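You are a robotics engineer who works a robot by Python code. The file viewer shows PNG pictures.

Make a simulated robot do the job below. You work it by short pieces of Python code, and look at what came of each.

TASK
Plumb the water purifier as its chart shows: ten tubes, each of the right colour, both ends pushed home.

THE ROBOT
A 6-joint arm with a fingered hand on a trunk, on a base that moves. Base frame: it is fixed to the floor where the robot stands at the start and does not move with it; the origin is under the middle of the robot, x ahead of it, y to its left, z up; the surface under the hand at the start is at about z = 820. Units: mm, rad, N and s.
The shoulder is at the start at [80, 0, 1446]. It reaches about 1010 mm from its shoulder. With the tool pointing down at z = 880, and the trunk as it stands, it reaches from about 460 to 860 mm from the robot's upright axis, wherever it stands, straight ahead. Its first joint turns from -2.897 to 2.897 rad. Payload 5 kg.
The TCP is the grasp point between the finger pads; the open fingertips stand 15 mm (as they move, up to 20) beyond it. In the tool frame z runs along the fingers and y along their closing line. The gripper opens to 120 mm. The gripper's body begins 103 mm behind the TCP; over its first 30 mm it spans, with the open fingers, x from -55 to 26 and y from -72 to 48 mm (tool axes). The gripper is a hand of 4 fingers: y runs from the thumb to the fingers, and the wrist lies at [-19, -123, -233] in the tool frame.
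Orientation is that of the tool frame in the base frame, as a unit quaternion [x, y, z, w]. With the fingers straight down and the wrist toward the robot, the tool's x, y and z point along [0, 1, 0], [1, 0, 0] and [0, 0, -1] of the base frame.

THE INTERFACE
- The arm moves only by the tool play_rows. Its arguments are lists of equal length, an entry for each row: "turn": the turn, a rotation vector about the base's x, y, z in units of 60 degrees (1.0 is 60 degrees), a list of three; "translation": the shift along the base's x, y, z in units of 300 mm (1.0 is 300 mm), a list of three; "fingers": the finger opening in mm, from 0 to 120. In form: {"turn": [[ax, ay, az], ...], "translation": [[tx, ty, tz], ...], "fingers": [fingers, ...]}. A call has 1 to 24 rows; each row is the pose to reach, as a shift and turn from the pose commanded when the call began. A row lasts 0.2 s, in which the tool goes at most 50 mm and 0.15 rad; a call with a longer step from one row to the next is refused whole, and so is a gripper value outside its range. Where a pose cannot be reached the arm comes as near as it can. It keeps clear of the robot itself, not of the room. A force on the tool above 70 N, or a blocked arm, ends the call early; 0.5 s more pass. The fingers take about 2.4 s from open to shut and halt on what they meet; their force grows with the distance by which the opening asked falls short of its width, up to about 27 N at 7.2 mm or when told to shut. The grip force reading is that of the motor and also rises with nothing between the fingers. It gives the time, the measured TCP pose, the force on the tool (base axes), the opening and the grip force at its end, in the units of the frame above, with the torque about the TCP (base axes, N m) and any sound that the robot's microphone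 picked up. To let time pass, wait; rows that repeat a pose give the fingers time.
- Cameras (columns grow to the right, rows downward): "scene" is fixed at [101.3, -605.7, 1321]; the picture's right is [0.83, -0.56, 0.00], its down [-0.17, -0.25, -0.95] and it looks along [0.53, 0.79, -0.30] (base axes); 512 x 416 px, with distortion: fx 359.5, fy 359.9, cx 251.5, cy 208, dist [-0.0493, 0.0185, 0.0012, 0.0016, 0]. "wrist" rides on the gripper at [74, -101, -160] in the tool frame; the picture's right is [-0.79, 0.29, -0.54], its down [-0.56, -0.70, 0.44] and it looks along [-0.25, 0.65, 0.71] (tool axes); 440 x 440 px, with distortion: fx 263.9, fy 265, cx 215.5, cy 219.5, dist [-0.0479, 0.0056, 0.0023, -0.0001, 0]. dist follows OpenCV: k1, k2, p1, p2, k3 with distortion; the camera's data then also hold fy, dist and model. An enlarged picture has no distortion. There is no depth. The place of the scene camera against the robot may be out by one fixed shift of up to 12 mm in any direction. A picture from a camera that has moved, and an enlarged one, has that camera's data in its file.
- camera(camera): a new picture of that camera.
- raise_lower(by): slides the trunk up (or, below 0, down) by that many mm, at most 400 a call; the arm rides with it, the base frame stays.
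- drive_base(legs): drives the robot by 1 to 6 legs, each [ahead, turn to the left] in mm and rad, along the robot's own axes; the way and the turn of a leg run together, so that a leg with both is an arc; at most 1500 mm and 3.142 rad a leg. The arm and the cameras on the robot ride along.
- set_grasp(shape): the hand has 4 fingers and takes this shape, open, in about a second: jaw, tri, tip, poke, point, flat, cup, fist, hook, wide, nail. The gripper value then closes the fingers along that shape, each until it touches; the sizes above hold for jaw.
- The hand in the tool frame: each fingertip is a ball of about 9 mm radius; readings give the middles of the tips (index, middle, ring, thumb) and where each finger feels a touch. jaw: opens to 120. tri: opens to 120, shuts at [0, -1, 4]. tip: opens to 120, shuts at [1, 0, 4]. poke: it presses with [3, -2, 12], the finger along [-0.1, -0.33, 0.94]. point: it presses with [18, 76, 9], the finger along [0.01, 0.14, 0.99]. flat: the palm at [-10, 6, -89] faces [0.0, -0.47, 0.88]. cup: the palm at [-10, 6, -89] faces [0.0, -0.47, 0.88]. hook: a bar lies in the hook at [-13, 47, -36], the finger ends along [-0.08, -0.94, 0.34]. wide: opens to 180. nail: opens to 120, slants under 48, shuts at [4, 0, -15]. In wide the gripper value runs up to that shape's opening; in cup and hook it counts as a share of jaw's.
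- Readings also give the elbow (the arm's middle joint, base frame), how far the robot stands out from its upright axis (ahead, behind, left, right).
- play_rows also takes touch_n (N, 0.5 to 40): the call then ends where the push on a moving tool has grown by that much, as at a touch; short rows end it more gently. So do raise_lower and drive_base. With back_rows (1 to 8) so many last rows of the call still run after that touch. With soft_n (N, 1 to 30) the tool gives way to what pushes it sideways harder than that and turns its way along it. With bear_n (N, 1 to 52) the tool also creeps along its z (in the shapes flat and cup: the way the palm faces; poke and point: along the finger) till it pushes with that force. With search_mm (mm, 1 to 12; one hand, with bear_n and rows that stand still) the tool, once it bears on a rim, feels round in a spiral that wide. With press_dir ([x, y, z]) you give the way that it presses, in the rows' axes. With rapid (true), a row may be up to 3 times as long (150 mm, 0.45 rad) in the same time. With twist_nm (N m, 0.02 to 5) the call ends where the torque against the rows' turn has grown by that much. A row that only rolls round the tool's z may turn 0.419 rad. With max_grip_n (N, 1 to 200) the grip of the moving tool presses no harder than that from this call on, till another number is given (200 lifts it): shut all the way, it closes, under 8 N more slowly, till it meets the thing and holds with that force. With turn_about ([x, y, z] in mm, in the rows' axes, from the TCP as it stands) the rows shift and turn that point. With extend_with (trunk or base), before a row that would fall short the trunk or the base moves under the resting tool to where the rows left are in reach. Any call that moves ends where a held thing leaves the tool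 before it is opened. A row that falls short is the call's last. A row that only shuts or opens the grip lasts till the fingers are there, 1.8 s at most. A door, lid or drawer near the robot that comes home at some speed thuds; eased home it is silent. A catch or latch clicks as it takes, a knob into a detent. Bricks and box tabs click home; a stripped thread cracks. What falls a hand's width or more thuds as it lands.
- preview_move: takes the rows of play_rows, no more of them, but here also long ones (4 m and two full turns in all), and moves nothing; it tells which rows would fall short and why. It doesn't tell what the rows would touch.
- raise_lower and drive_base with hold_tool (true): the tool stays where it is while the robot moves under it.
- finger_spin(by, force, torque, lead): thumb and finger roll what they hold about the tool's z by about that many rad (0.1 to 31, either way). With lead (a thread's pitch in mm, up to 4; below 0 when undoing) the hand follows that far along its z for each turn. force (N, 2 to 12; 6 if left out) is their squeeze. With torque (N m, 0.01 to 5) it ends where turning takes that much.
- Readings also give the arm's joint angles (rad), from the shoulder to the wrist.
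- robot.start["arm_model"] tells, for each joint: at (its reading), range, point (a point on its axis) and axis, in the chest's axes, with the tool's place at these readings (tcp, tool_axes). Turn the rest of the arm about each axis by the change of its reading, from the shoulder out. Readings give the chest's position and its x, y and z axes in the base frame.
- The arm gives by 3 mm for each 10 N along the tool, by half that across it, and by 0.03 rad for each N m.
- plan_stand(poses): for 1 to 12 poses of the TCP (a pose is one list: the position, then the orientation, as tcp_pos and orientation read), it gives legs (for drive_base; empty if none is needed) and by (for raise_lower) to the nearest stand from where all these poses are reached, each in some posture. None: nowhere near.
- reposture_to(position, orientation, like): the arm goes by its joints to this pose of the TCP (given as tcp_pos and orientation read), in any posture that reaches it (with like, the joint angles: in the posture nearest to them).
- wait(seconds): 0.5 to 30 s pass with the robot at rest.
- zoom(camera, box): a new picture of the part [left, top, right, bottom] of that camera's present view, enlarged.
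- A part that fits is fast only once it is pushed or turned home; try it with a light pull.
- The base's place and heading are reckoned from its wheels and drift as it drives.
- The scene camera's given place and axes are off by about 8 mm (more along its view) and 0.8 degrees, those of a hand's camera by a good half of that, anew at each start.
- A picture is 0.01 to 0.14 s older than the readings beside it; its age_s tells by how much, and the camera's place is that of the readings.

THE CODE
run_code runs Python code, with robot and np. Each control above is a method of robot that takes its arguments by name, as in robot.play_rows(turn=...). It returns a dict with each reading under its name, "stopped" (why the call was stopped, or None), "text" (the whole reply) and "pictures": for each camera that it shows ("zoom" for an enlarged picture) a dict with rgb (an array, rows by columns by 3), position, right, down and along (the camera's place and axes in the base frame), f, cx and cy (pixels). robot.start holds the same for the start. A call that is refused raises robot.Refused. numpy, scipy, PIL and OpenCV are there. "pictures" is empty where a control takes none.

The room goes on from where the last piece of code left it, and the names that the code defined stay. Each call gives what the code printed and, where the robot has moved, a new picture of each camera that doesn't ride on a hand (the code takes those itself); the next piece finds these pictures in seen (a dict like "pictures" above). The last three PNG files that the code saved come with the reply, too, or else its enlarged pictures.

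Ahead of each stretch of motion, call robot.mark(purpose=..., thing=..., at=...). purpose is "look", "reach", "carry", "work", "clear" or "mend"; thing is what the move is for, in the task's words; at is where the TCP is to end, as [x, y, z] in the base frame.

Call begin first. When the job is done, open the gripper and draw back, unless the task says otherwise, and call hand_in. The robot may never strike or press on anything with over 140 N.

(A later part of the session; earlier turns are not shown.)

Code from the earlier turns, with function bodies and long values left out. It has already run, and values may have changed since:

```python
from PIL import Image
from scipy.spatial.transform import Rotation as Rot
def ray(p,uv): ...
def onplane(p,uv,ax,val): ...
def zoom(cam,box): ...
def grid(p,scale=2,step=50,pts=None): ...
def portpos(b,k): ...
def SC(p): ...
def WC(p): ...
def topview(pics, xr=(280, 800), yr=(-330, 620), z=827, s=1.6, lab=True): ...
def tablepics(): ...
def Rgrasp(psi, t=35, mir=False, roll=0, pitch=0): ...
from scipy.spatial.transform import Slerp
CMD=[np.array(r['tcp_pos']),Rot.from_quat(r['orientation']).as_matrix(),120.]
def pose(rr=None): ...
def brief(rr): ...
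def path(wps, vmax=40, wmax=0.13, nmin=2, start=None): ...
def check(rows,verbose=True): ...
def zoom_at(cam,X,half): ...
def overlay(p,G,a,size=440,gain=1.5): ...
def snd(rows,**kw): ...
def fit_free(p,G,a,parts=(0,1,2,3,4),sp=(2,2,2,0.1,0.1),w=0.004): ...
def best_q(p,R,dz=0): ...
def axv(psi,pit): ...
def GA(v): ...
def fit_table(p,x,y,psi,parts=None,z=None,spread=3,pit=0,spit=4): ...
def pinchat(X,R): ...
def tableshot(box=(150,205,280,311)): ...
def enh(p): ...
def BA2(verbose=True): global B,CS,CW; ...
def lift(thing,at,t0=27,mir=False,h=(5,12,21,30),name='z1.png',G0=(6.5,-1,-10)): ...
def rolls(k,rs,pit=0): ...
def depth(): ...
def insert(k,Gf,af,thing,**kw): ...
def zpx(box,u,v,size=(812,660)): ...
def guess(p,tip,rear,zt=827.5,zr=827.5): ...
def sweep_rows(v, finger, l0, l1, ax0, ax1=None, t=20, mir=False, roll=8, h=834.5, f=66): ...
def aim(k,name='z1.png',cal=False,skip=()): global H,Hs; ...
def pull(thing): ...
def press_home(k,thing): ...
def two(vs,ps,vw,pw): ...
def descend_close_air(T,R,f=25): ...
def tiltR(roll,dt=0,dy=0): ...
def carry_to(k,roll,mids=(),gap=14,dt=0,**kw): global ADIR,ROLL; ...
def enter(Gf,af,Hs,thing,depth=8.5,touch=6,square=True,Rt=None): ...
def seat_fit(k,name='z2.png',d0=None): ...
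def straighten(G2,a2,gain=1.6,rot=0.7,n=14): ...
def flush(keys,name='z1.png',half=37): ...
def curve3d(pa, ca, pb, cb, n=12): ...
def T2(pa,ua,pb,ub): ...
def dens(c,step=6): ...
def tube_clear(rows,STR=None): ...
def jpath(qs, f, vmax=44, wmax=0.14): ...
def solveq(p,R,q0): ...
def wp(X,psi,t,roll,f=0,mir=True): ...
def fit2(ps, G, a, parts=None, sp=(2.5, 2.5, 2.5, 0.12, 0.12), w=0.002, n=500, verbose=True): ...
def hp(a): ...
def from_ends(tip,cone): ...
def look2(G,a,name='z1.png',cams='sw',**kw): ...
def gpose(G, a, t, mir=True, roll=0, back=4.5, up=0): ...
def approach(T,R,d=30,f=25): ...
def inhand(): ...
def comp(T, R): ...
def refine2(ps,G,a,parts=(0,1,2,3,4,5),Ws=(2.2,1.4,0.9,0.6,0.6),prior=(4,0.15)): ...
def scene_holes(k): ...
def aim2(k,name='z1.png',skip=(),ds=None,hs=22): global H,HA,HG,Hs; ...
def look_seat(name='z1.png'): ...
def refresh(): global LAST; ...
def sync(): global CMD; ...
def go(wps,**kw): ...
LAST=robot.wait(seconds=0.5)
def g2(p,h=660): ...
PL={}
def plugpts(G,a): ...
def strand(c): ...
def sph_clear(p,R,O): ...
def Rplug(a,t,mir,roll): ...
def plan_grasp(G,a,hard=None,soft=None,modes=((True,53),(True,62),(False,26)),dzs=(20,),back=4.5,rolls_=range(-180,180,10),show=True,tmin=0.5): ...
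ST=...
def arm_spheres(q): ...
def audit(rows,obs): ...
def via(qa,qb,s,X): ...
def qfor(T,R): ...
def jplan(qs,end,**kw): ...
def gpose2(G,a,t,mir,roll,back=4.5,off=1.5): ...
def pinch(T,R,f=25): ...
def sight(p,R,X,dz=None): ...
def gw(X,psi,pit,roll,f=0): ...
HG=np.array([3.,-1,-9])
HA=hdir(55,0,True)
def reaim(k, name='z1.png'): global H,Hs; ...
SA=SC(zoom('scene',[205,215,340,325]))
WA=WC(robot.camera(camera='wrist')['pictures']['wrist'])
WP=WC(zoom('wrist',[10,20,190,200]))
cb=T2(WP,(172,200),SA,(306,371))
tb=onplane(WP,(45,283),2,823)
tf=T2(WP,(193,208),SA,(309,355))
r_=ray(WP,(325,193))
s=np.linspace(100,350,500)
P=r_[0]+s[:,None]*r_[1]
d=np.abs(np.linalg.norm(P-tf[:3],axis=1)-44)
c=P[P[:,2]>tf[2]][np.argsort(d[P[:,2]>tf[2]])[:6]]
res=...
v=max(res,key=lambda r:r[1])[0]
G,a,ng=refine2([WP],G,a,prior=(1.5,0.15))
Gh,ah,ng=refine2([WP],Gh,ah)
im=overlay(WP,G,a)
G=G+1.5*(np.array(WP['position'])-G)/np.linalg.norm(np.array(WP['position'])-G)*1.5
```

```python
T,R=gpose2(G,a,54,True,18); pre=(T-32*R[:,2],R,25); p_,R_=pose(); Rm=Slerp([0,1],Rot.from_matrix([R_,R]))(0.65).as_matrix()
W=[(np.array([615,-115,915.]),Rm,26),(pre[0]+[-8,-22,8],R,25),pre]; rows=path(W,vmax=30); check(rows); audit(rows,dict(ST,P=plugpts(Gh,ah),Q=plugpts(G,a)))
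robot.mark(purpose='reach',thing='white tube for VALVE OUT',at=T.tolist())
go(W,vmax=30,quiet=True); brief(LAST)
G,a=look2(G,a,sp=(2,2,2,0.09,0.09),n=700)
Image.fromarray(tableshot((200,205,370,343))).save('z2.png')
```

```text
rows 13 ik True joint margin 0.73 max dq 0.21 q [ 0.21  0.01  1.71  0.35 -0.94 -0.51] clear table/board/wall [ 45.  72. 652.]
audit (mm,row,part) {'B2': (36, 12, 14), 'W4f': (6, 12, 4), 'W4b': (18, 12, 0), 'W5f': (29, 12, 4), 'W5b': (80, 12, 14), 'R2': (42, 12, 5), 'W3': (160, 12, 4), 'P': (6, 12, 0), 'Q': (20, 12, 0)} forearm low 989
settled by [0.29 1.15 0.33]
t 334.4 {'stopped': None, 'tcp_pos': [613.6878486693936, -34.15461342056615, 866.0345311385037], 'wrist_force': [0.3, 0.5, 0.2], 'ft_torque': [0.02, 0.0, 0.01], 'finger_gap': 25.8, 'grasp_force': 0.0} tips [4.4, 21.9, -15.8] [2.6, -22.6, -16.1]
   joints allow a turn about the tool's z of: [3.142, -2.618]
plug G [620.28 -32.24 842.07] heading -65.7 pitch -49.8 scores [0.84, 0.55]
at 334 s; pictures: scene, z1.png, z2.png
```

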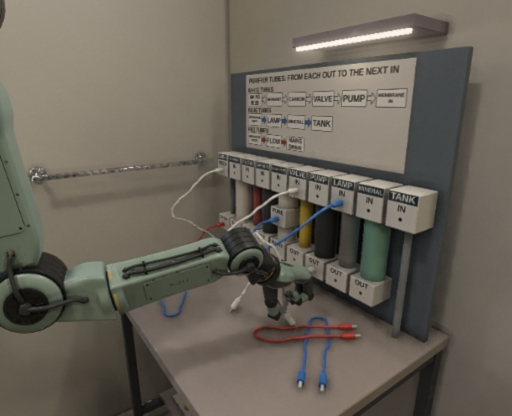

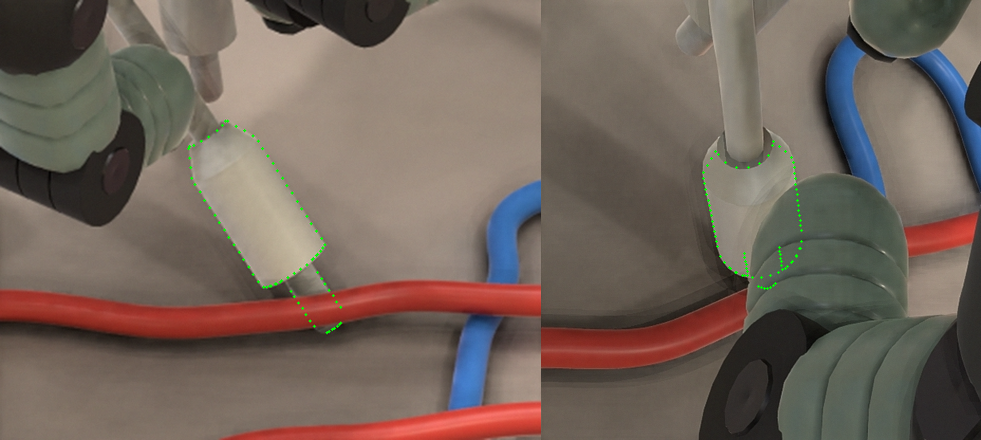

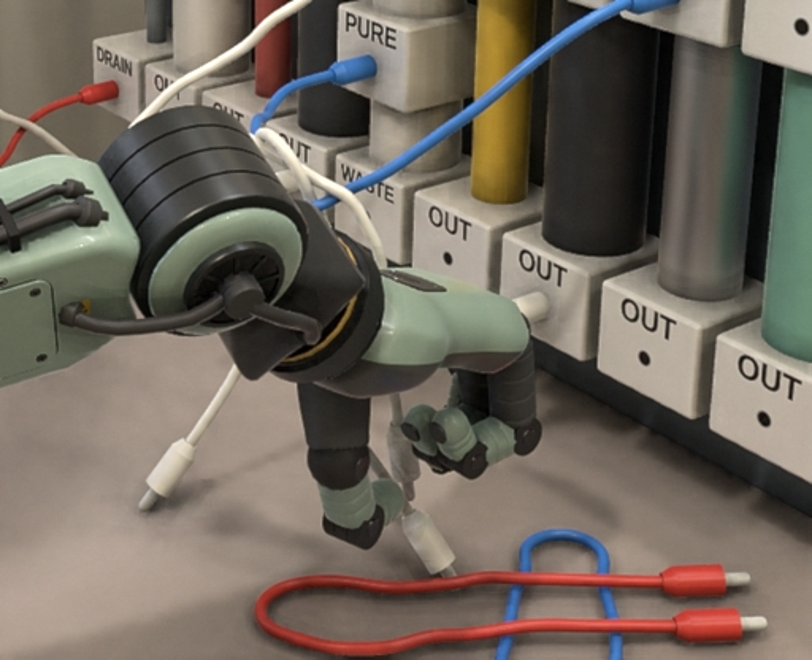

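```python
cw=np.array(WC(robot.camera(camera='wrist')['pictures']['wrist'])['position']); u=(cw-G)/np.linalg.norm(cw-G); G=G+u*2.0/u[2]; print(G)
T,R=gpose2(G,a,54,True,18,back=3.5,off=1.2)
pinch(T,R)
robot.mark(purpose='mend',thing='white tube: pull it out of the knot',at=[400,-250,940])
p0=CMD[0].copy(); rr=snd([(p0,CMD[1],0)]+[(p0+np.array([-0.5,-0.45,0.74])*d,CMD[1],0) for d in (4,12,23,34)],max_grip_n=200); sync()
p_,R_=pose(); G=G+p_-T
def inhand2(G,a,name='z1.png',n=8):
    global HG,HA
    refresh(); p_,R_=pose(); ps=[SC(zoom_at('scene',G+12*a,22)),WC(zoom_at('wrist',G,40))]; rng=np.random.default_rng(1); out=[]
    for i in range(n):
        a1=a+(i>0)*rng.normal(size=3)*0.06; a1/=np.linalg.norm(a1); out.append(refine2(ps,G+(i>0)*rng.normal(size=3)*1.5,a1,Ws=(3,2,1.3,0.9,0.6,0.6)))
    out.sort(key=lambda o:-sum(o[2]))
    for o in out[:3]: h=R_.T@o[1]; print('   ',o[2],R_.T@(o[0]-p_),np.degrees([np.arctan2(h[2],abs(h[0])),np.arcsin(h[1])]))
    G,a,_=out[0]; HG=R_.T@(G-p_); HA=R_.T@a; Image.fromarray(np.hstack([np.array(overlay(p,G,a)) for p in ps])).save(name); return G,a
G,a=inhand2(G,a)
```

```text
[618.37 -31.61 844.07]
t 335.8 {'stopped': None, 'tcp_pos': [620.9, -38.4, 831.1], 'wrist_force': [0.3, 0.8, -0.2], 'ft_torque': [0.04, 0.0, 0.03], 'finger_gap': 25.8, 'grasp_force': 0.1} tips [4.4, 21.9, -15.8] [2.6, -22.6, -16.1]
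   joints allow a turn about the tool's z of: [3.142, -2.618]
t 337.5 {'stopped': None, 'tcp_pos': [620.8, -38.3, 831.3], 'wrist_force': [1.0, 0.4, 1.3], 'ft_torque': [0.0, -0.02, 0.01], 'finger_gap': 9.4, 'grasp_force': 4.7} tips [4.2, 11.7, -13.8] [3.4, -17.6, -17.4]
   mean force: [-0.05, 0.18, 0.26] | touch: [[2.6, 5.3, -13.1], -, -, [4.5, -9.7, -15.4]] | joints allow a turn about the tool's z of: [3.142, -2.618]
t 339.0 {'stopped': None, 'tcp_pos': [604.2, -53.3, 857.3], 'wrist_force': [-1.1, 0.2, -0.7], 'ft_torque': [-0.02, -0.01, 0.03], 'finger_gap': 7.6, 'grasp_force': 27.1} tips [6.3, 11.8, -14.0] [2.2, -16.2, -16.9]
   touch: [[1.8, 5.9, -10.2], -, -, [0.7, -9.4, -12.8]] | joints allow a turn about the tool's z of: [3.142, -2.618]
    [107, 43] [  3.69   1.91 -11.  ] [56.18 -0.96]
    [107, 42] [  3.7    1.92 -11.  ] [56.36 -0.87]
    [107, 42] [  3.7    1.93 -11.  ] [56.39 -0.86]
at 339 s; pictures: scene, z1.png
```

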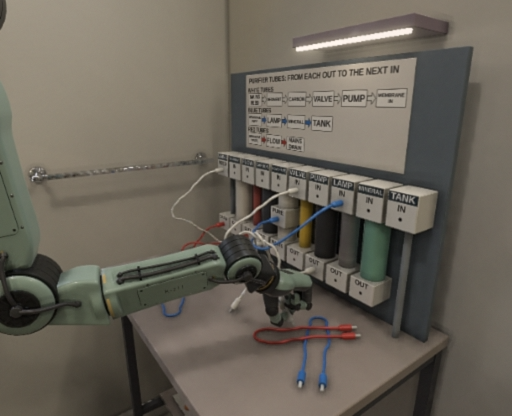

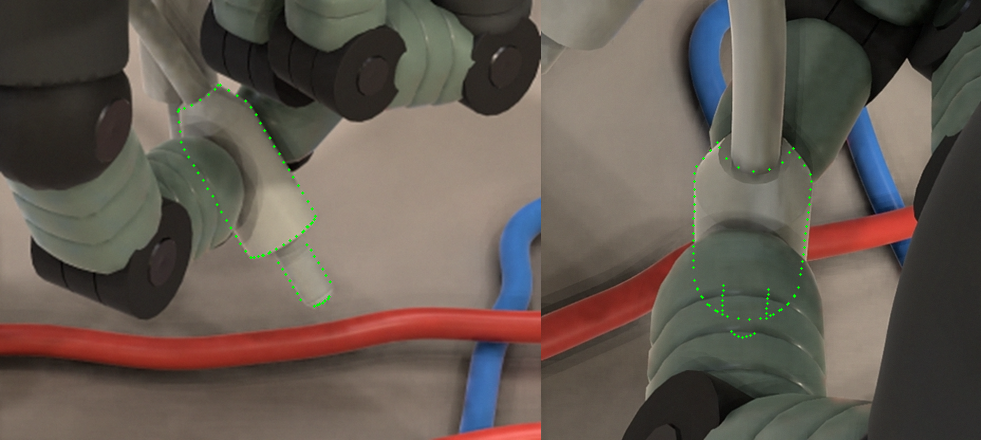

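```python
HG=np.array([4.2,-0.7,-10.5])
W=[gw([555,-110,885],-90,-35,8),gw([480,-190,925],-112,-15,0),gw([440,-250,950],-116,-5,0)]
rows=path(W,vmax=28); check(rows)
go(W,vmax=28,quiet=True); brief(LAST)
Image.fromarray(tableshot((190,195,370,341))).save('z1.png')
Image.fromarray(np.clip(robot.camera(camera='wrist')['pictures']['wrist']['rgb']*1.3,0,255).astype('uint8')).resize((660,660),Image.LANCZOS).save('z2.png')
```

```text
rows 13 ik True joint margin 0.60 max dq 0.18 q [ 0.17 -0.14  1.97 -0.91 -1.29 -0.04] clear table/board/wall [ 37.  98. 597.]
settled by [ 1.5   0.65 -1.41]
pose off by [ 3.14 -0.16  0.8 ] -> resync
t 342.3 {'stopped': None, 'tcp_pos': [439.2308308137473, -260.152399448838, 947.506742902742], 'wrist_force': [0.0, 0.1, 0.1], 'ft_torque': [0.03, -0.03, 0.0], 'finger_gap': 6.8, 'grasp_force': 27.5} tips [4.0, 12.3, -13.9] [3.0, -16.3, -15.0]
   touch: [[1.7, 6.1, -9.5], -, -, [0.7, -8.9, -10.8]] | joints allow a turn about the tool's z of: [1.571, -1.571]
at 343 s; pictures: scene, z1.png, z2.png
```

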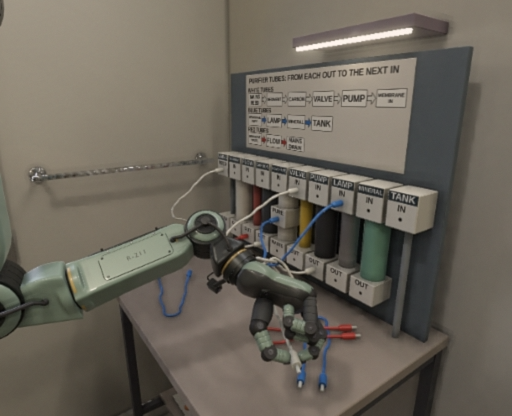

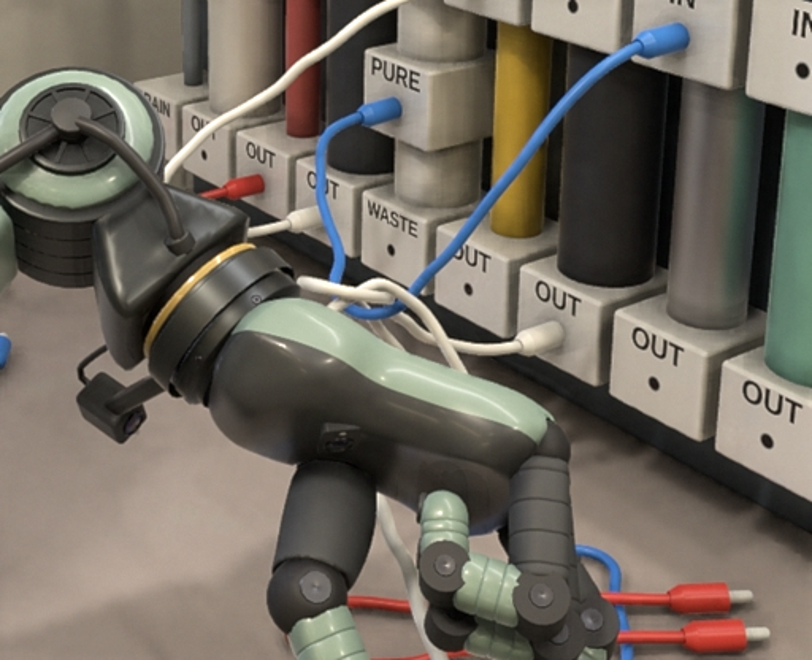

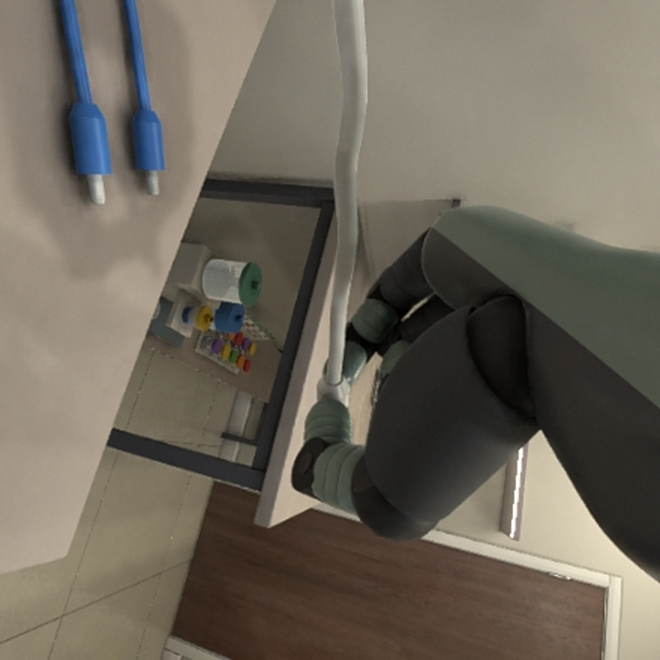

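```python
W=[gw([400,-315,975],-118,2,0),gw([368,-370,1000],-119,6,0)]
rows=path(W,vmax=20); check(rows)
rr=snd(rows,touch_n=4); sync()
Image.fromarray(tableshot((200,215,350,337))).save('z1.png')
```

```text
rows 10 ik True joint margin 0.52 max dq 0.05 q [ 0.5  -0.17  2.04 -0.91 -1.08 -0.32] clear table/board/wall [127. 240. 629.]
t 349.9 {'stopped': None, 'tcp_pos': [363.1, -380.6, 998.5], 'wrist_force': [-0.1, 0.2, -0.2], 'ft_torque': [-0.01, -0.02, -0.04], 'finger_gap': 6.4, 'grasp_force': 26.8} tips [5.5, 10.7, -14.8] [6.0, -17.6, -14.6]
   touch: [[2.6, 3.9, -9.7], -, -, [5.0, -10.3, -10.9]] | joints allow a turn about the tool's z of: [2.094, -1.571]
at 350 s; pictures: scene, z1.png
```

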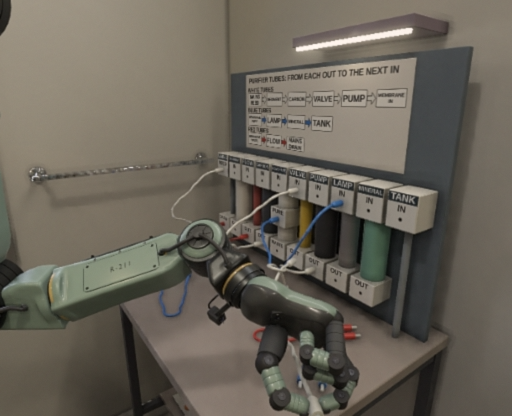

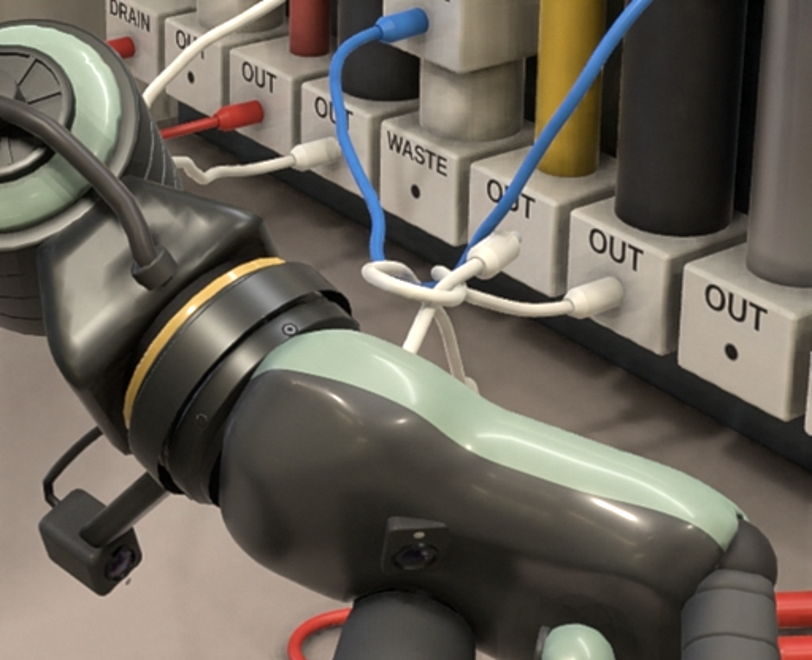

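```python
SK=SC(zoom('scene',[258,250,312,294])); Image.fromarray(enh(SK)).resize((1024,832),Image.BICUBIC).save('z1.png')
```

```text
at 350 s; pictures: z1.png
```

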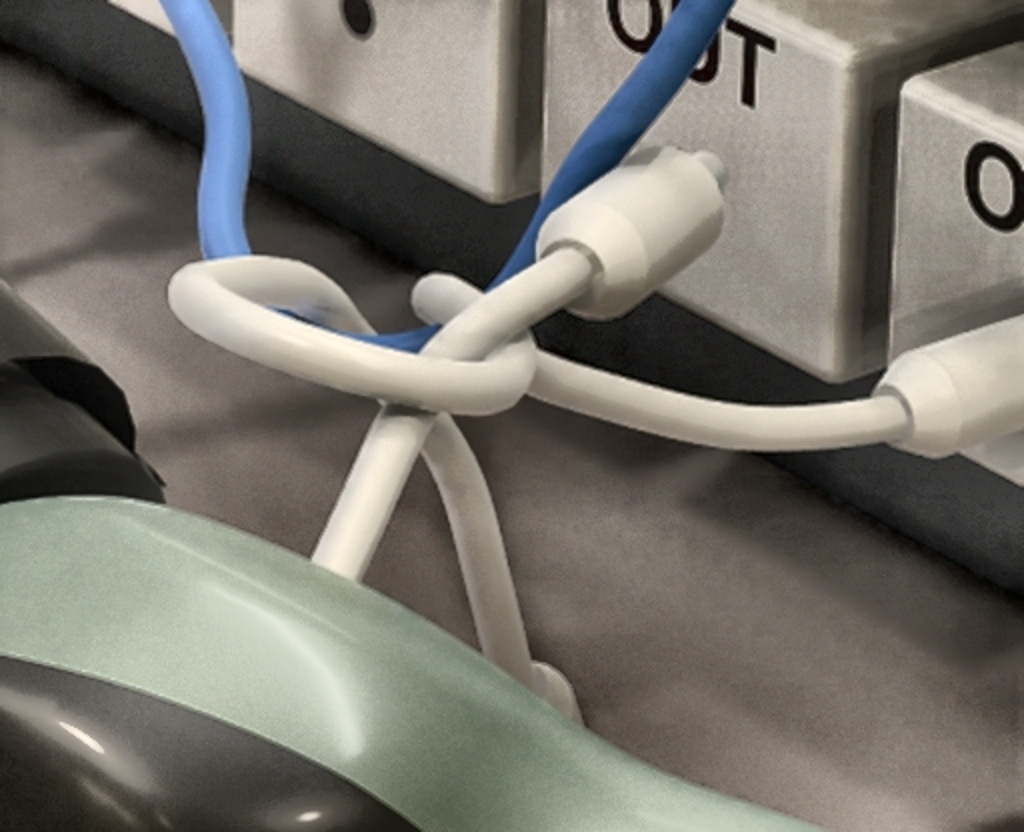

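```python
p0=CMD[0].copy(); d=np.array([-0.45,-0.87,-0.2]); d/=np.linalg.norm(d)
rows=[(p0+d*s,CMD[1],0) for s in np.arange(10,91,10)]; check(rows)
rr=snd(rows,touch_n=4); sync()
SK=SC(zoom('scene',[235,235,335,316])); Image.fromarray(enh(SK)).resize((1024,832),Image.BICUBIC).save('z1.png')
```

```text
rows 9 ik True joint margin 0.53 max dq 0.03 q [ 0.77 -0.14  1.96 -0.74 -0.86 -0.48] clear table/board/wall [154. 316. 727.]
t 353.9 {'stopped': None, 'tcp_pos': [321.0, -460.2, 979.2], 'wrist_force': [0.0, -0.2, -0.5], 'ft_torque': [0.0, 0.05, 0.05], 'finger_gap': 5.8, 'grasp_force': 26.4} tips [5.1, 10.9, -13.5] [1.3, -17.3, -15.0]
   touch: [[1.3, 4.8, -8.5], -, -, [2.2, -10.6, -12.3]] | joints allow a turn about the tool's z of: [2.618, -2.094]
at 354 s; pictures: scene, z1.png
```

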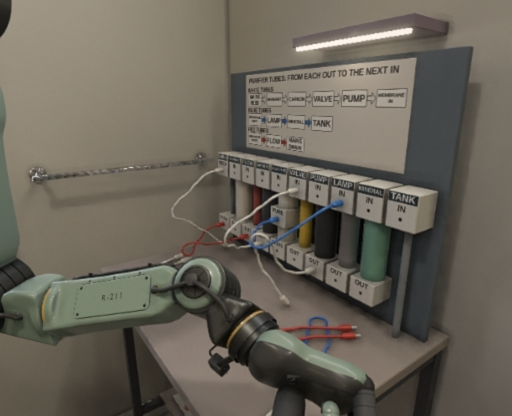

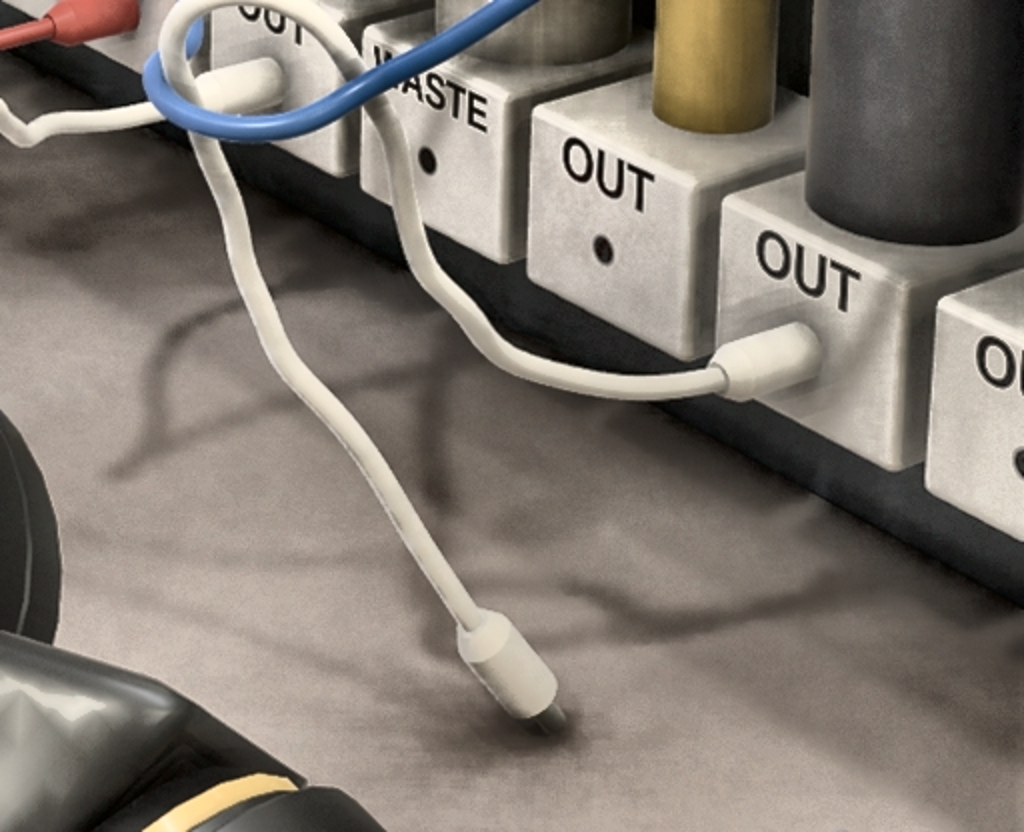

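```python
Image.fromarray(tableshot((150,270,330,416))).save('z1.png')
Image.fromarray(np.clip(robot.camera(camera='wrist')['pictures']['wrist']['rgb']*1.3,0,255).astype('uint8')).resize((770,770),Image.LANCZOS).save('z2.png')
```

```text
at 354 s; pictures: z1.png, z2.png
```

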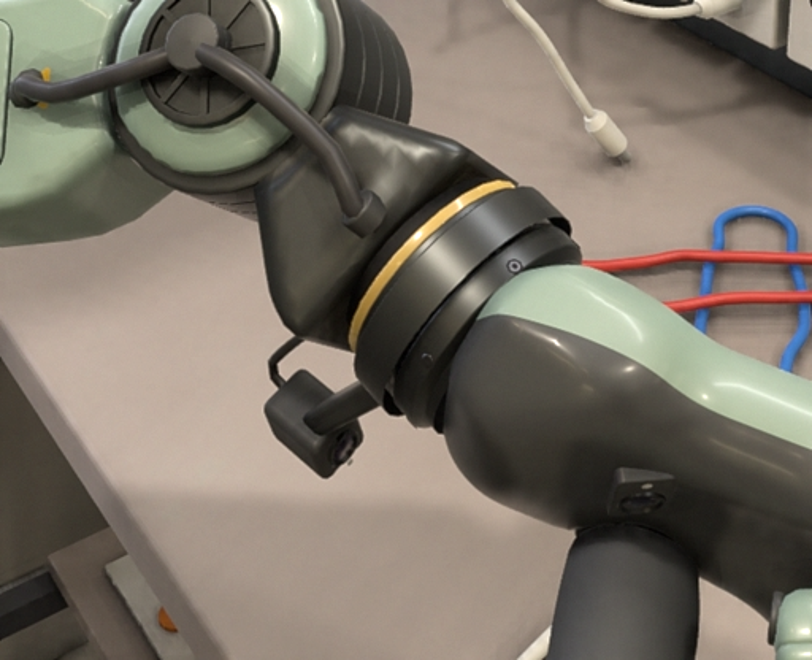

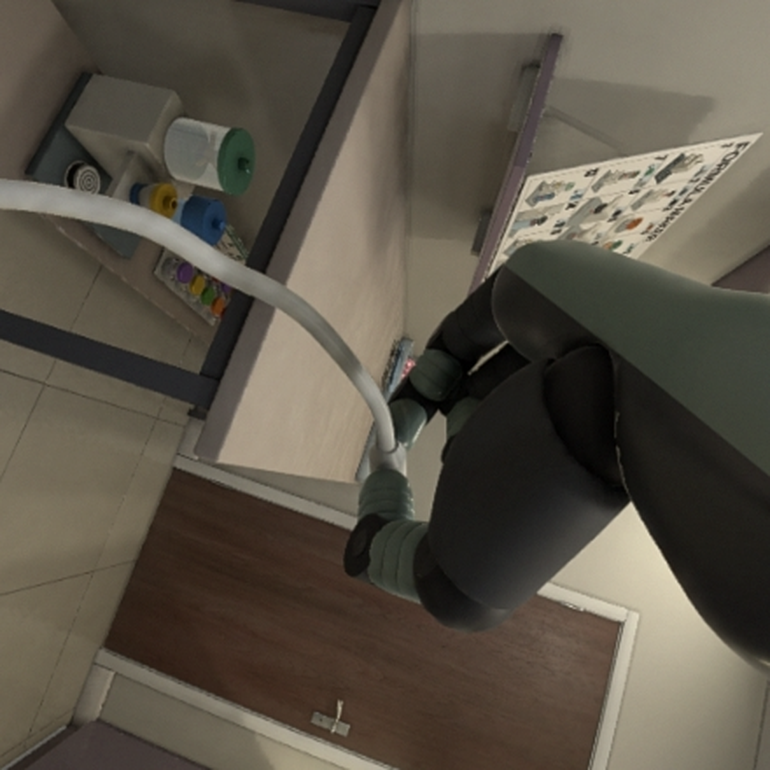

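```python
for X in ([380,-340,1280],[440,-150,1280],[470,-100,1240]):
    for psi,pit,roll in ((-90,0,0),(-60,0,0),(-60,25,0),(-30,0,0),(-30,25,0),(0,20,-20),(-60,20,25),(-20,20,25)):
        w_=gw(X,psi,pit,roll); print(X,psi,pit,roll,best_q(w_[0],w_[1],20),best_q(w_[0],w_[1],120))
```

```text
[380, -340, 1280] -90 0 0 ([0.77, 0.32, 2.7, -0.04, -1.91, -1.18], -0.14) ([0.77, -0.02, 2.6, -0.04, -1.47, -1.16], -0.04)
[380, -340, 1280] -60 0 0 ([1.18, 0.35, 2.61, 0.82, -1.91, -1.34], -0.04) ([1.18, 0.05, 2.51, 0.77, -1.63, -1.63], 0.05)
[380, -340, 1280] -60 25 0 ([1.2, -0.01, 2.65, 0.84, -1.36, -1.85], -0.09) ([1.2, -0.24, 2.47, 0.95, -1.1, -2.19], 0.09)
[380, -340, 1280] -30 0 0 ([1.33, 0.47, 2.31, 1.39, -2.0, -1.58], 0.01) ([1.33, 0.24, 2.24, 1.27, -1.92, -1.9], 0.09)
[380, -340, 1280] -30 25 0 ([1.42, 0.22, 2.34, 1.5, -1.67, -2.07], 0.22) ([1.42, 0.03, 2.2, 1.47, -1.64, -2.39], 0.36)
[380, -340, 1280] 0 20 -20 ([1.38, 0.45, 2.17, 1.61, -2.03, -2.29], -0.03) ([1.38, 0.26, 2.07, 1.47, -2.03, -2.6], -0.02)
[380, -340, 1280] -60 20 25 ([1.36, -0.03, 2.48, 1.3, -1.24, -1.8], 0.08) ([1.36, -0.2, 2.29, 1.44, -1.17, -2.17], 0.27)
[380, -340, 1280] -20 20 25 ([1.42, 0.33, 1.99, 1.87, -1.76, -1.91], 0.25) ([1.42, 0.21, 1.83, 1.81, -1.84, -2.19], 0.17)
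[440, -150, 1280] -90 0 0 ([-0.09, 0.31, 2.73, -0.87, -1.97, -1.1], -0.16) ([-0.09, -0.04, 2.62, -0.78, -1.65, -0.75], -0.06)
[440, -150, 1280] -60 0 0 ([0.37, 0.27, 2.89, 0.08, -2.05, -1.19], -0.32) ([0.37, -0.19, 2.76, 0.07, -1.46, -1.23], -0.19)
[440, -150, 1280] -60 25 0 ([0.18, -0.22, 2.86, -0.21, -1.2, -1.38], -0.29) ([0.18, -0.5, 2.64, -0.3, -0.72, -1.23], -0.07)
[440, -150, 1280] -30 0 0 ([0.86, 0.31, 2.74, 1.05, -1.99, -1.28], -0.18) ([0.86, -0.06, 2.64, 0.93, -1.73, -1.69], -0.07)
[440, -150, 1280] -30 25 0 ([0.94, -0.11, 2.76, 1.07, -1.46, -1.91], -0.2) ([0.94, -0.37, 2.56, 1.16, -1.26, -2.34], 0.0)
[440, -150, 1280] 0 20 -20 ([1.0, 0.21, 2.64, 1.37, -1.9, -2.03], -0.07) ([1.0, -0.08, 2.51, 1.25, -1.79, -2.44], 0.06)
[440, -150, 1280] -60 20 25 ([0.58, -0.4, 2.78, 0.54, -0.79, -1.5], -0.22) ([0.58, -0.58, 2.53, 0.94, -0.47, -1.99], 0.03)
[440, -150, 1280] -20 20 25 ([1.11, -0.02, 2.46, 1.65, -1.52, -1.82], 0.1) ([1.11, -0.18, 2.27, 1.66, -1.55, -2.18], 0.29)
[470, -100, 1240] -90 0 0 ([-0.26, 0.21, 2.59, -0.96, -1.85, -0.88], -0.02) ([-0.26, -0.05, 2.46, -0.91, -1.62, -0.56], 0.1)
[470, -100, 1240] -60 0 0 ([0.08, 0.09, 2.8, -0.2, -1.79, -1.13], -0.24) ([0.08, -0.25, 2.64, -0.2, -1.3, -1.03], -0.08)
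[470, -100, 1240] -60 25 0 ([-0.13, -0.27, 2.72, -0.58, -1.1, -1.12], -0.15) ([-0.13, -0.46, 2.49, -0.78, -0.77, -0.79], 0.08)
[470, -100, 1240] -30 0 0 ([0.6, 0.13, 2.74, 0.76, -1.84, -1.39], -0.18) ([0.6, -0.19, 2.59, 0.72, -1.49, -1.71], -0.03)
[470, -100, 1240] -30 25 0 ([0.62, -0.28, 2.72, 0.83, -1.2, -1.98], -0.16) ([0.62, -0.47, 2.49, 1.01, -0.94, -2.36], 0.07)
[470, -100, 1240] 0 20 -20 ([0.78, 0.04, 2.65, 1.13, -1.78, -2.15], -0.08) ([0.78, -0.21, 2.48, 1.09, -1.59, -2.53], 0.08)
[470, -100, 1240] -60 20 25 ([0.17, -0.47, 2.67, -0.06, -0.55, -1.08], -0.11) ([0.17, -0.58, 2.41, -0.17, -0.18, -0.97], 0.15)
[470, -100, 1240] -20 20 25 ([0.91, -0.16, 2.46, 1.52, -1.39, -1.98], 0.11) ([0.91, -0.28, 2.24, 1.59, -1.38, -2.33], 0.33)
at 354 s; pictures: none, as the robot has not moved
```

```python
for zz,p1,r1 in ((1130,10,15),(1110,15,20),(1130,20,25)):
    W=[gw([390,-400,1070],-80,8,8),gw([440,-260,zz],-35,p1,r1),gw([470,-60,zz],-8,p1,r1),gw([490,110,1040],0,8,r1-5),gw([510,200,960],-5,0,0)]
    rows=path(W,vmax=34); check(rows); audit(rows,{n:ST[n] for n in ('B2','W3')})
```

```text
rows 30 ik True joint margin 0.21 max dq 0.26 q [-0.35 -0.28  2.07  0.42 -0.75 -1.65] clear table/board/wall [134. 229. 417.]
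audit (mm,row,part) {'B2': (88, 25, 5), 'W3': (74, 29, 0)} forearm low 1003
rows 30 ik True joint margin 0.31 max dq 0.26 q [-0.35 -0.28  2.07  0.42 -0.75 -1.65] clear table/board/wall [134. 229. 417.]
audit (mm,row,part) {'B2': (88, 25, 5), 'W3': (74, 29, 0)} forearm low 1003
rows 31 ik True joint margin 0.34 max dq 0.27 q [-0.35 -0.28  2.07  0.42 -0.75 -1.65] clear table/board/wall [134. 229. 417.]
audit (mm,row,part) {'B2': (87, 26, 5), 'W3': (74, 30, 0)} forearm low 1003
at 354 s; pictures: none, as the robot has not moved
```

```python
robot.mark(purpose='carry',thing='white tube to VALVE OUT',at=(portpos(B,'L5')-[30,0,0]).tolist())
go(W[:3]+[gw([480,30,1095],-3,14,22)],vmax=32,quiet=True); brief(LAST)
Image.fromarray(tableshot((150,230,379,416))).save('z1.png')
WA=WC(robot.camera(camera='wrist')['pictures']['wrist']); grid(WA,2,50).save('z2.png')
```

```text
settled by [ 1.28  0.47 -0.39]
pose off by [  0.54 -21.55  13.34] -> resync
t 359.7 {'stopped': None, 'tcp_pos': [491.80008671955443, 9.559981639878885, 1109.1782760291705], 'wrist_force': [0.1, -1.0, -0.1], 'ft_torque': [-0.01, -0.04, 0.0], 'finger_gap': 6.6, 'grasp_force': 11.9} tips [6.1, 9.4, -14.5] [3.7, -16.3, -16.6]
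   touch: [[4.1, 3.8, -10.8], -, -, [4.0, -10.3, -12.4]] | out of reach, approached as far as the arm can: row 1 (row 1: the arm would meet the robot's body; short by 11.0 mm and 0.017 rad) | joints allow a turn about the tool's z of: [0.0, -1.396]
at 361 s; pictures: scene, z1.png, z2.png
```

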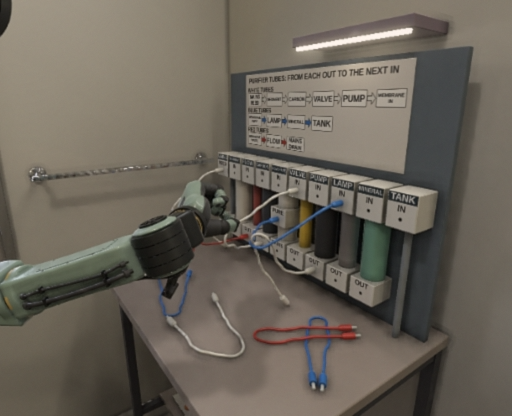

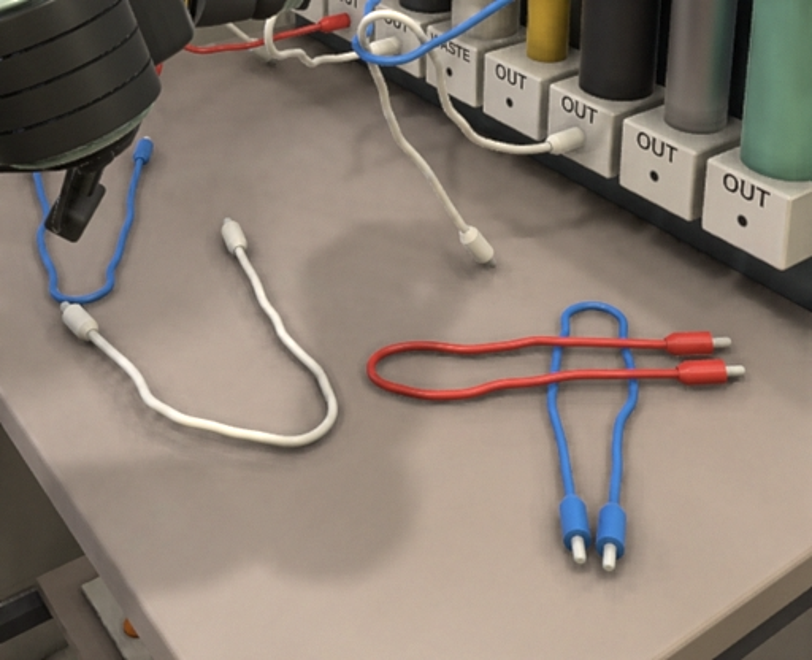

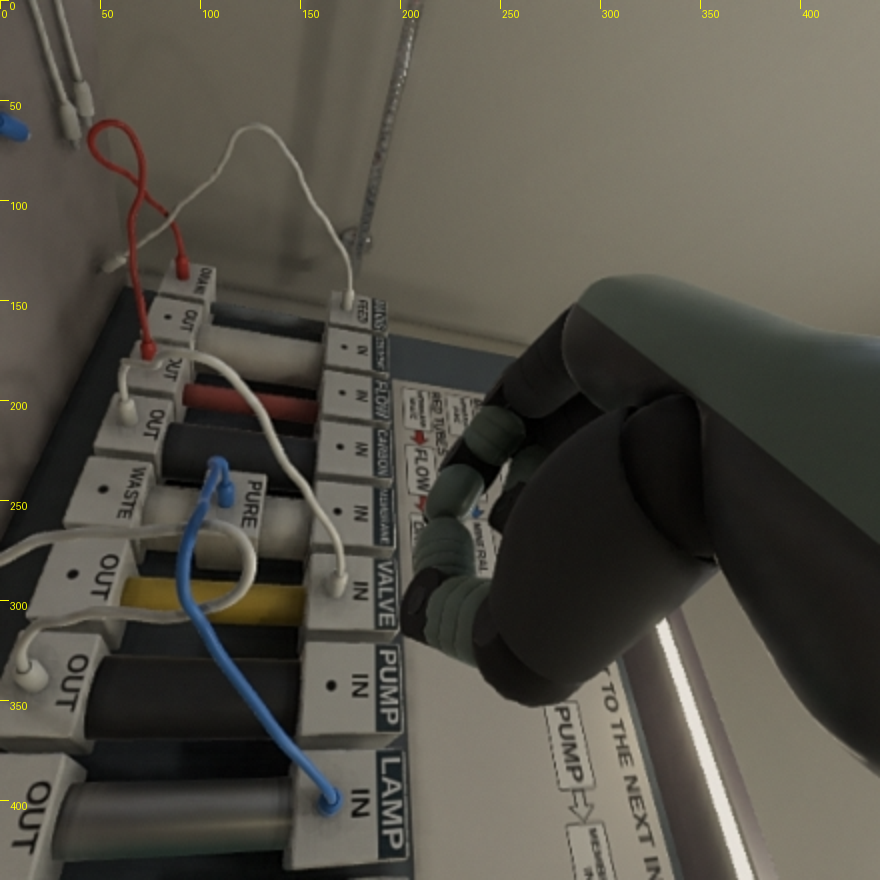

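```python
def preview(rows):
    idx=np.unique(np.linspace(0,len(rows)-1,min(24,len(rows))).round().astype(int)); rs=[rows[i] for i in idx]
    r=robot.preview_move(turn=[(Rot.from_matrix(R@CMD[1].T).as_rotvec()/np.radians(60)).tolist() for p,R,f in rs],translation=[((p-CMD[0])/300).tolist() for p,R,f in rs],fingers=[float(f) for p,R,f in rs])
    print('preview:',r['text'][:300]); return r
SZ=SC(zoom('scene',[263,282,306,317])); SA=SC(zoom('scene',[215,200,350,310])); grid(SZ,2,50).save('z1.png'); grid(SA,2,50).save('z2.png')
topview(tablepics(),xr=(330,800),yr=(-280,560),s=1.7).save('z3.png')
```

```text
at 361 s; pictures: z1.png, z2.png, z3.png
```

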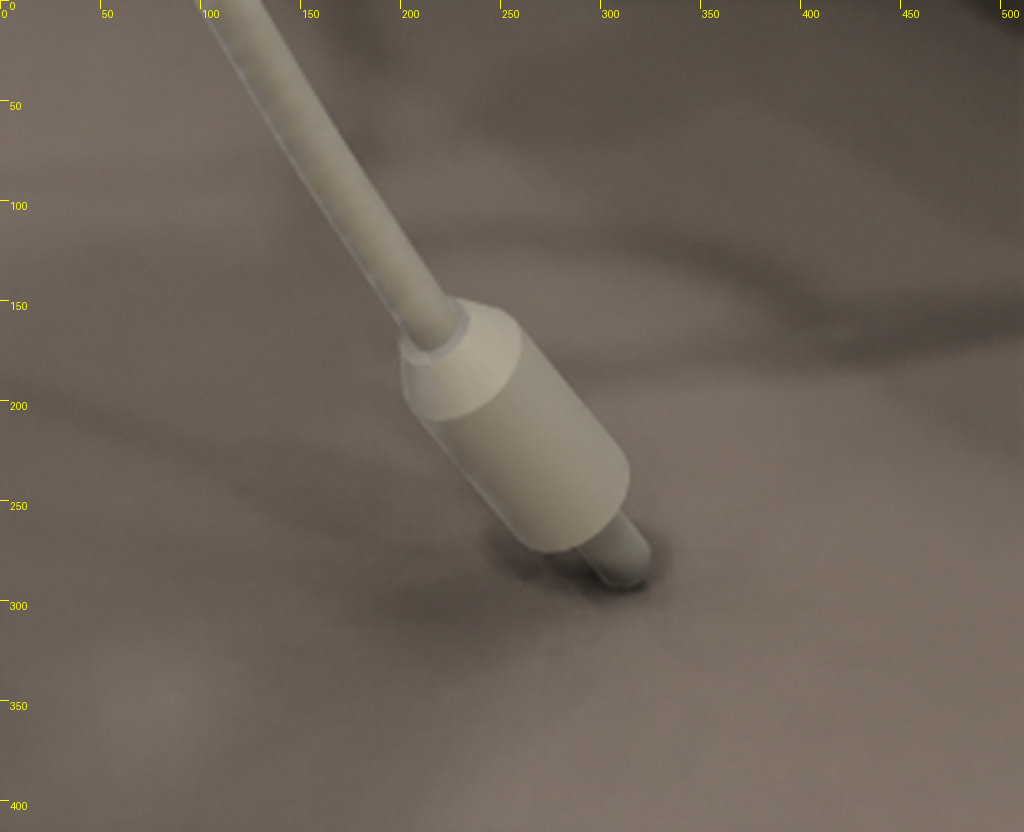

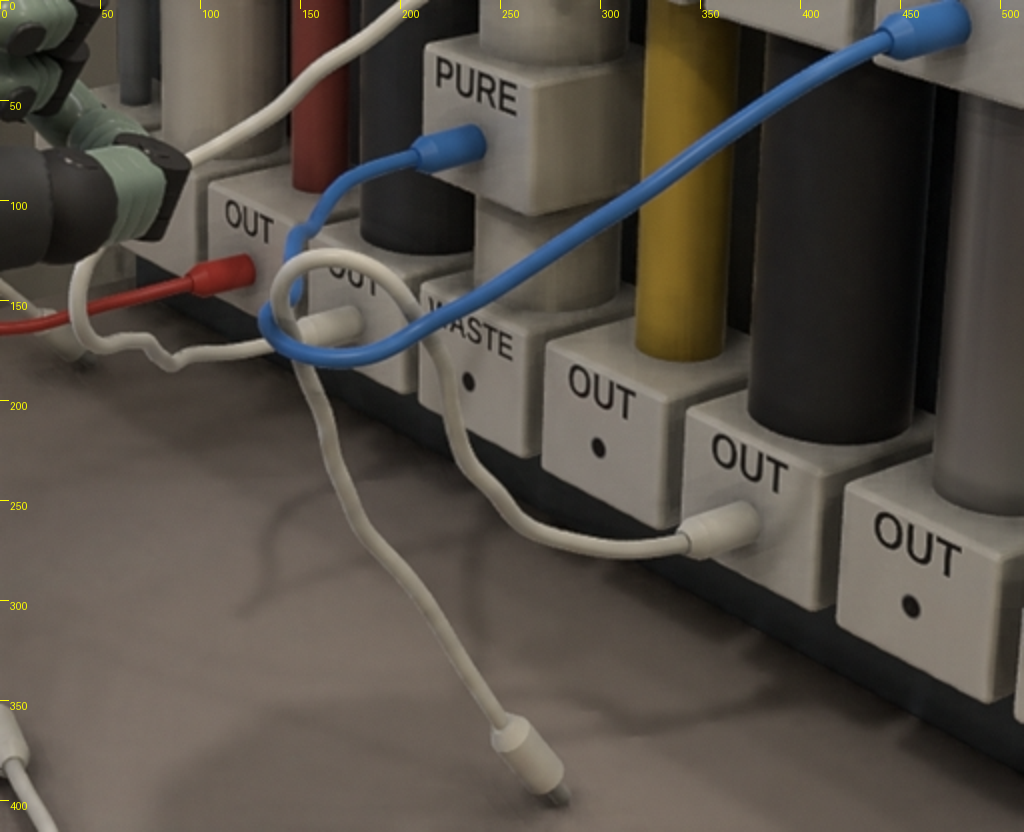

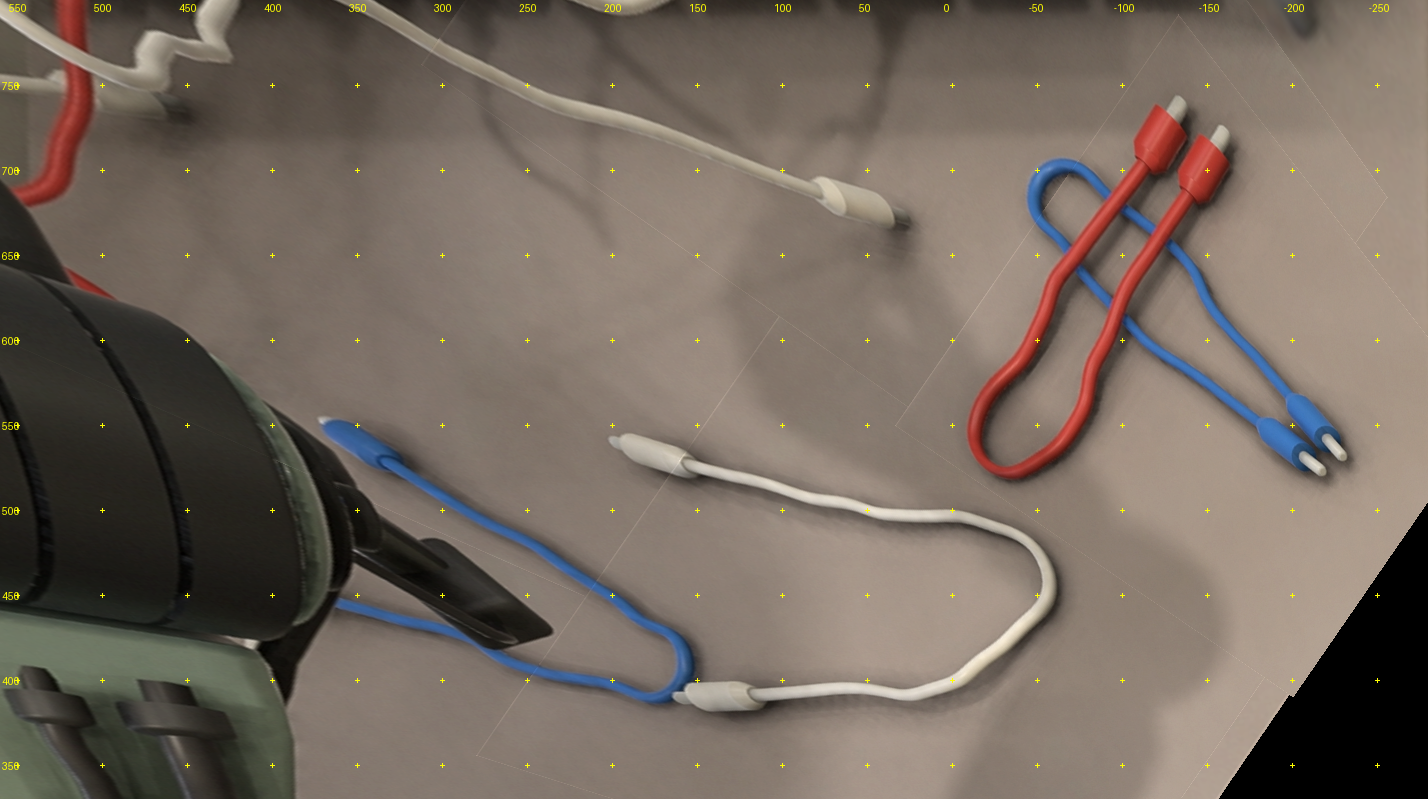

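```python
tip=onplane(SZ,(315,284),2,822.3); o,r_=ray(SZ,(216,165)); s=np.linspace(800,1100,3000); P=o+s[:,None]*r_; d=np.linalg.norm(P-tip,axis=1)-44; i=np.where(np.diff(np.sign(d)))[0]; print(tip,P[i])
G,a=from_ends(tip,P[i[0]]); G,a,ng=refine2([SZ],G,a,prior=(0.7,0.2)); print(G,hp(a),ng,G+30*a)
print('B2',curve3d(WA,[(163,392),(140,365),(115,335),(97,302),(92,280),(102,255),(108,232)],SA,[(445,42),(380,75),(300,118),(220,157),(170,180),(140,172),(132,155),(147,125),(165,95),(207,80)],7).round(0))
for n,(uw,us) in dict(apex=((125,287),(172,128)),xa=((100,262),(141,160)),xb=((99,304),(212,160))).items(): print(n,T2(WA,uw,SA,us))
print('W5 L6 leg',curve3d(WA,[(12,330),(20,313),(60,307),(99,304)],SA,[(342,271),(290,272),(255,255),(230,220),(220,175),(205,148)],4).round(0))
print('W5 free leg',curve3d(WA,[(0,281),(30,270),(70,266),(100,262)],SA,[(252,362),(215,305),(180,262),(162,215),(148,175),(140,150)],4).round(0))
print('W3',curve3d(WA,[(170,287),(165,262),(145,230),(130,200),(110,183),(85,177),(63,182),(63,198)],SA,[(260,-25),(210,0),(160,35),(95,80),(50,120),(37,150),(50,172),(75,172),(87,182),(140,172)],8).round(0))
```

```text
[677.37  32.46 822.3 ] [[651.92  37.27 857.93]
 [683.89  75.38 829.45]]
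[659.96  35.85 846.86] (-17.482579696946235, -54.2183925715505) [166] [676.69  30.58 822.52]
B2 [[ 486.  -67. 1071.    0.]
 [ 500.  -53. 1061.    0.]
 [ 714.   15. 1047.    0.]
 [ 617.   15. 1027.    0.]
 [ 720.   91.  997.    0.]
 [ 567.   52. 1016.    0.]
 [ 652.  150. 1008.    0.]]
apex [ 582.1   35.  1042.8    0.5]
xa [ 574.3   56.6 1016.1    0. ]
xb [ 607.    26.5 1019.     0.5]
W5 L6 leg [[ 673.   19.  927.    0.]
 [ 640.   30.  949.    0.]
 [ 620.   28.  987.    0.]
 [ 607.   27. 1020.    0.]]
W5 free leg [[ 617.   49.  919.    0.]
 [ 599.   56.  950.    0.]
 [ 587.   56.  984.    0.]
 [ 577.   58. 1016.    0.]]
W3 [[ 454.  -24. 1068.    0.]
 [ 613.   88. 1085.    0.]
 [ 606.  114. 1065.    0.]
 [ 552.  105. 1046.    0.]
 [ 569.  150. 1024.    2.]
 [ 931.  544.  917.    0.]
 [ 617.  211.  946.    0.]
 [ 649.  201.  936.    0.]]
at 361 s; pictures: none, as the robot has not moved
```

```python
PL['W5b']=(G,a)
ST=dict(B2=strand([(722,182,1009),(690,175,1006),(652,150,1006),(600,90,1010),(567,56,1015),(580,32,1016),(612,18,1025),(665,-18,1070),(722,-49,1108)]),
 W5f=strand([(722,28,909),(675,24,922),(640,30,949),(620,28,987),(607,27,1020),(582,35,1043),(575,57,1016)]),W5b=strand([(575,57,1016),(587,56,984),(599,56,950),(617,49,919),G-14*a]),
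 W3=strand([(722,105,1110),(670,100,1103),(613,110,1075),(565,150,1020),(580,190,965),(620,215,940),(680,255,908),(722,259,909)]),
 R2=strand([(715,-118,823),(640,-62,823),(570,-20,823),(522,-35,823),(560,-75,823),(630,-105,823),(700,-148,823)]))
o=plan_grasp(G,a,soft=np.vstack([ST[m] for m in ST if m not in('W5b',)]),modes=((True,54),))
for roll in (-50,-35,-20,0):
    R=Rgrasp(0,54,True,roll); T=pinchat(portpos(B,'U4')-[34,0,0],R); print(roll,best_q(T,R,20),{n:'%.0f(%d)'%sph_clear(T,R,ST[n]) for n in ('B2','W3')},sight(T,R,portpos(B,'U4')-[2,0,0]))
```

```text
mir 54 roll -20 dz 20 table 22 board 10 hard 99(0) soft -51(17) z [-0.04 -0.2  -0.98] ([0.07, 0.64, 0.83, 0.44, -1.53, -1.64], 0.48)
mir 54 roll -10 dz 20 table 26 board 26 hard 99(0) soft -34(16) z [-0.03 -0.1  -0.99] ([0.11, 0.57, 0.92, 0.55, -1.49, -1.56], 0.52)
mir 54 roll 0 dz 20 table 23 board 25 hard 99(0) soft -9(10) z [-0.  0. -1.] ([0.15, 0.51, 0.99, 0.65, -1.43, -1.49], 0.58)
mir 54 roll 10 dz 20 table 19 board 26 hard 99(0) soft -4(14) z [ 0.03  0.1  -0.99] ([0.19, 0.45, 1.06, 0.74, -1.36, -1.42], 0.65)
mir 54 roll 20 dz 20 table 14 board 29 hard 99(0) soft -7(11) z [ 0.08  0.18 -0.98] ([0.22, 0.38, 1.12, 0.83, -1.27, -1.36], 0.73)
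mir 54 roll 30 dz 20 table 10 board 34 hard 99(0) soft -9(11) z [ 0.15  0.26 -0.95] ([0.25, 0.32, 1.16, 0.93, -1.17, -1.31], 0.83)
mir 54 roll 40 dz 20 table 6 board 38 hard 99(0) soft -4(9) z [ 0.22  0.33 -0.92] ([0.26, 0.25, 1.2, 1.02, -1.06, -1.26], 0.95)
mir 54 roll 50 dz 20 table 3 board 42 hard 99(0) soft -10(4) z [ 0.29  0.38 -0.88] ([0.27, 0.19, 1.23, 1.13, -0.93, -1.23], 1.07)
-50 ([-0.43, 0.49, 1.73, -0.24, -1.55, -1.9], 0.46) {'B2': '67(2)', 'W3': '48(5)'} 10(1)
-35 ([-0.34, 0.45, 1.8, -0.0, -1.5, -1.82], 0.51) {'B2': '76(0)', 'W3': '37(5)'} 5(5)
-20 ([-0.24, 0.41, 1.83, 0.24, -1.41, -1.74], 0.6) {'B2': '82(0)', 'W3': '27(5)'} -6(5)
0 ([-0.12, 0.35, 1.82, 0.58, -1.24, -1.69], 0.74) {'B2': '89(0)', 'W3': '20(5)'} -3(5)
at 361 s; pictures: none, as the robot has not moved
```

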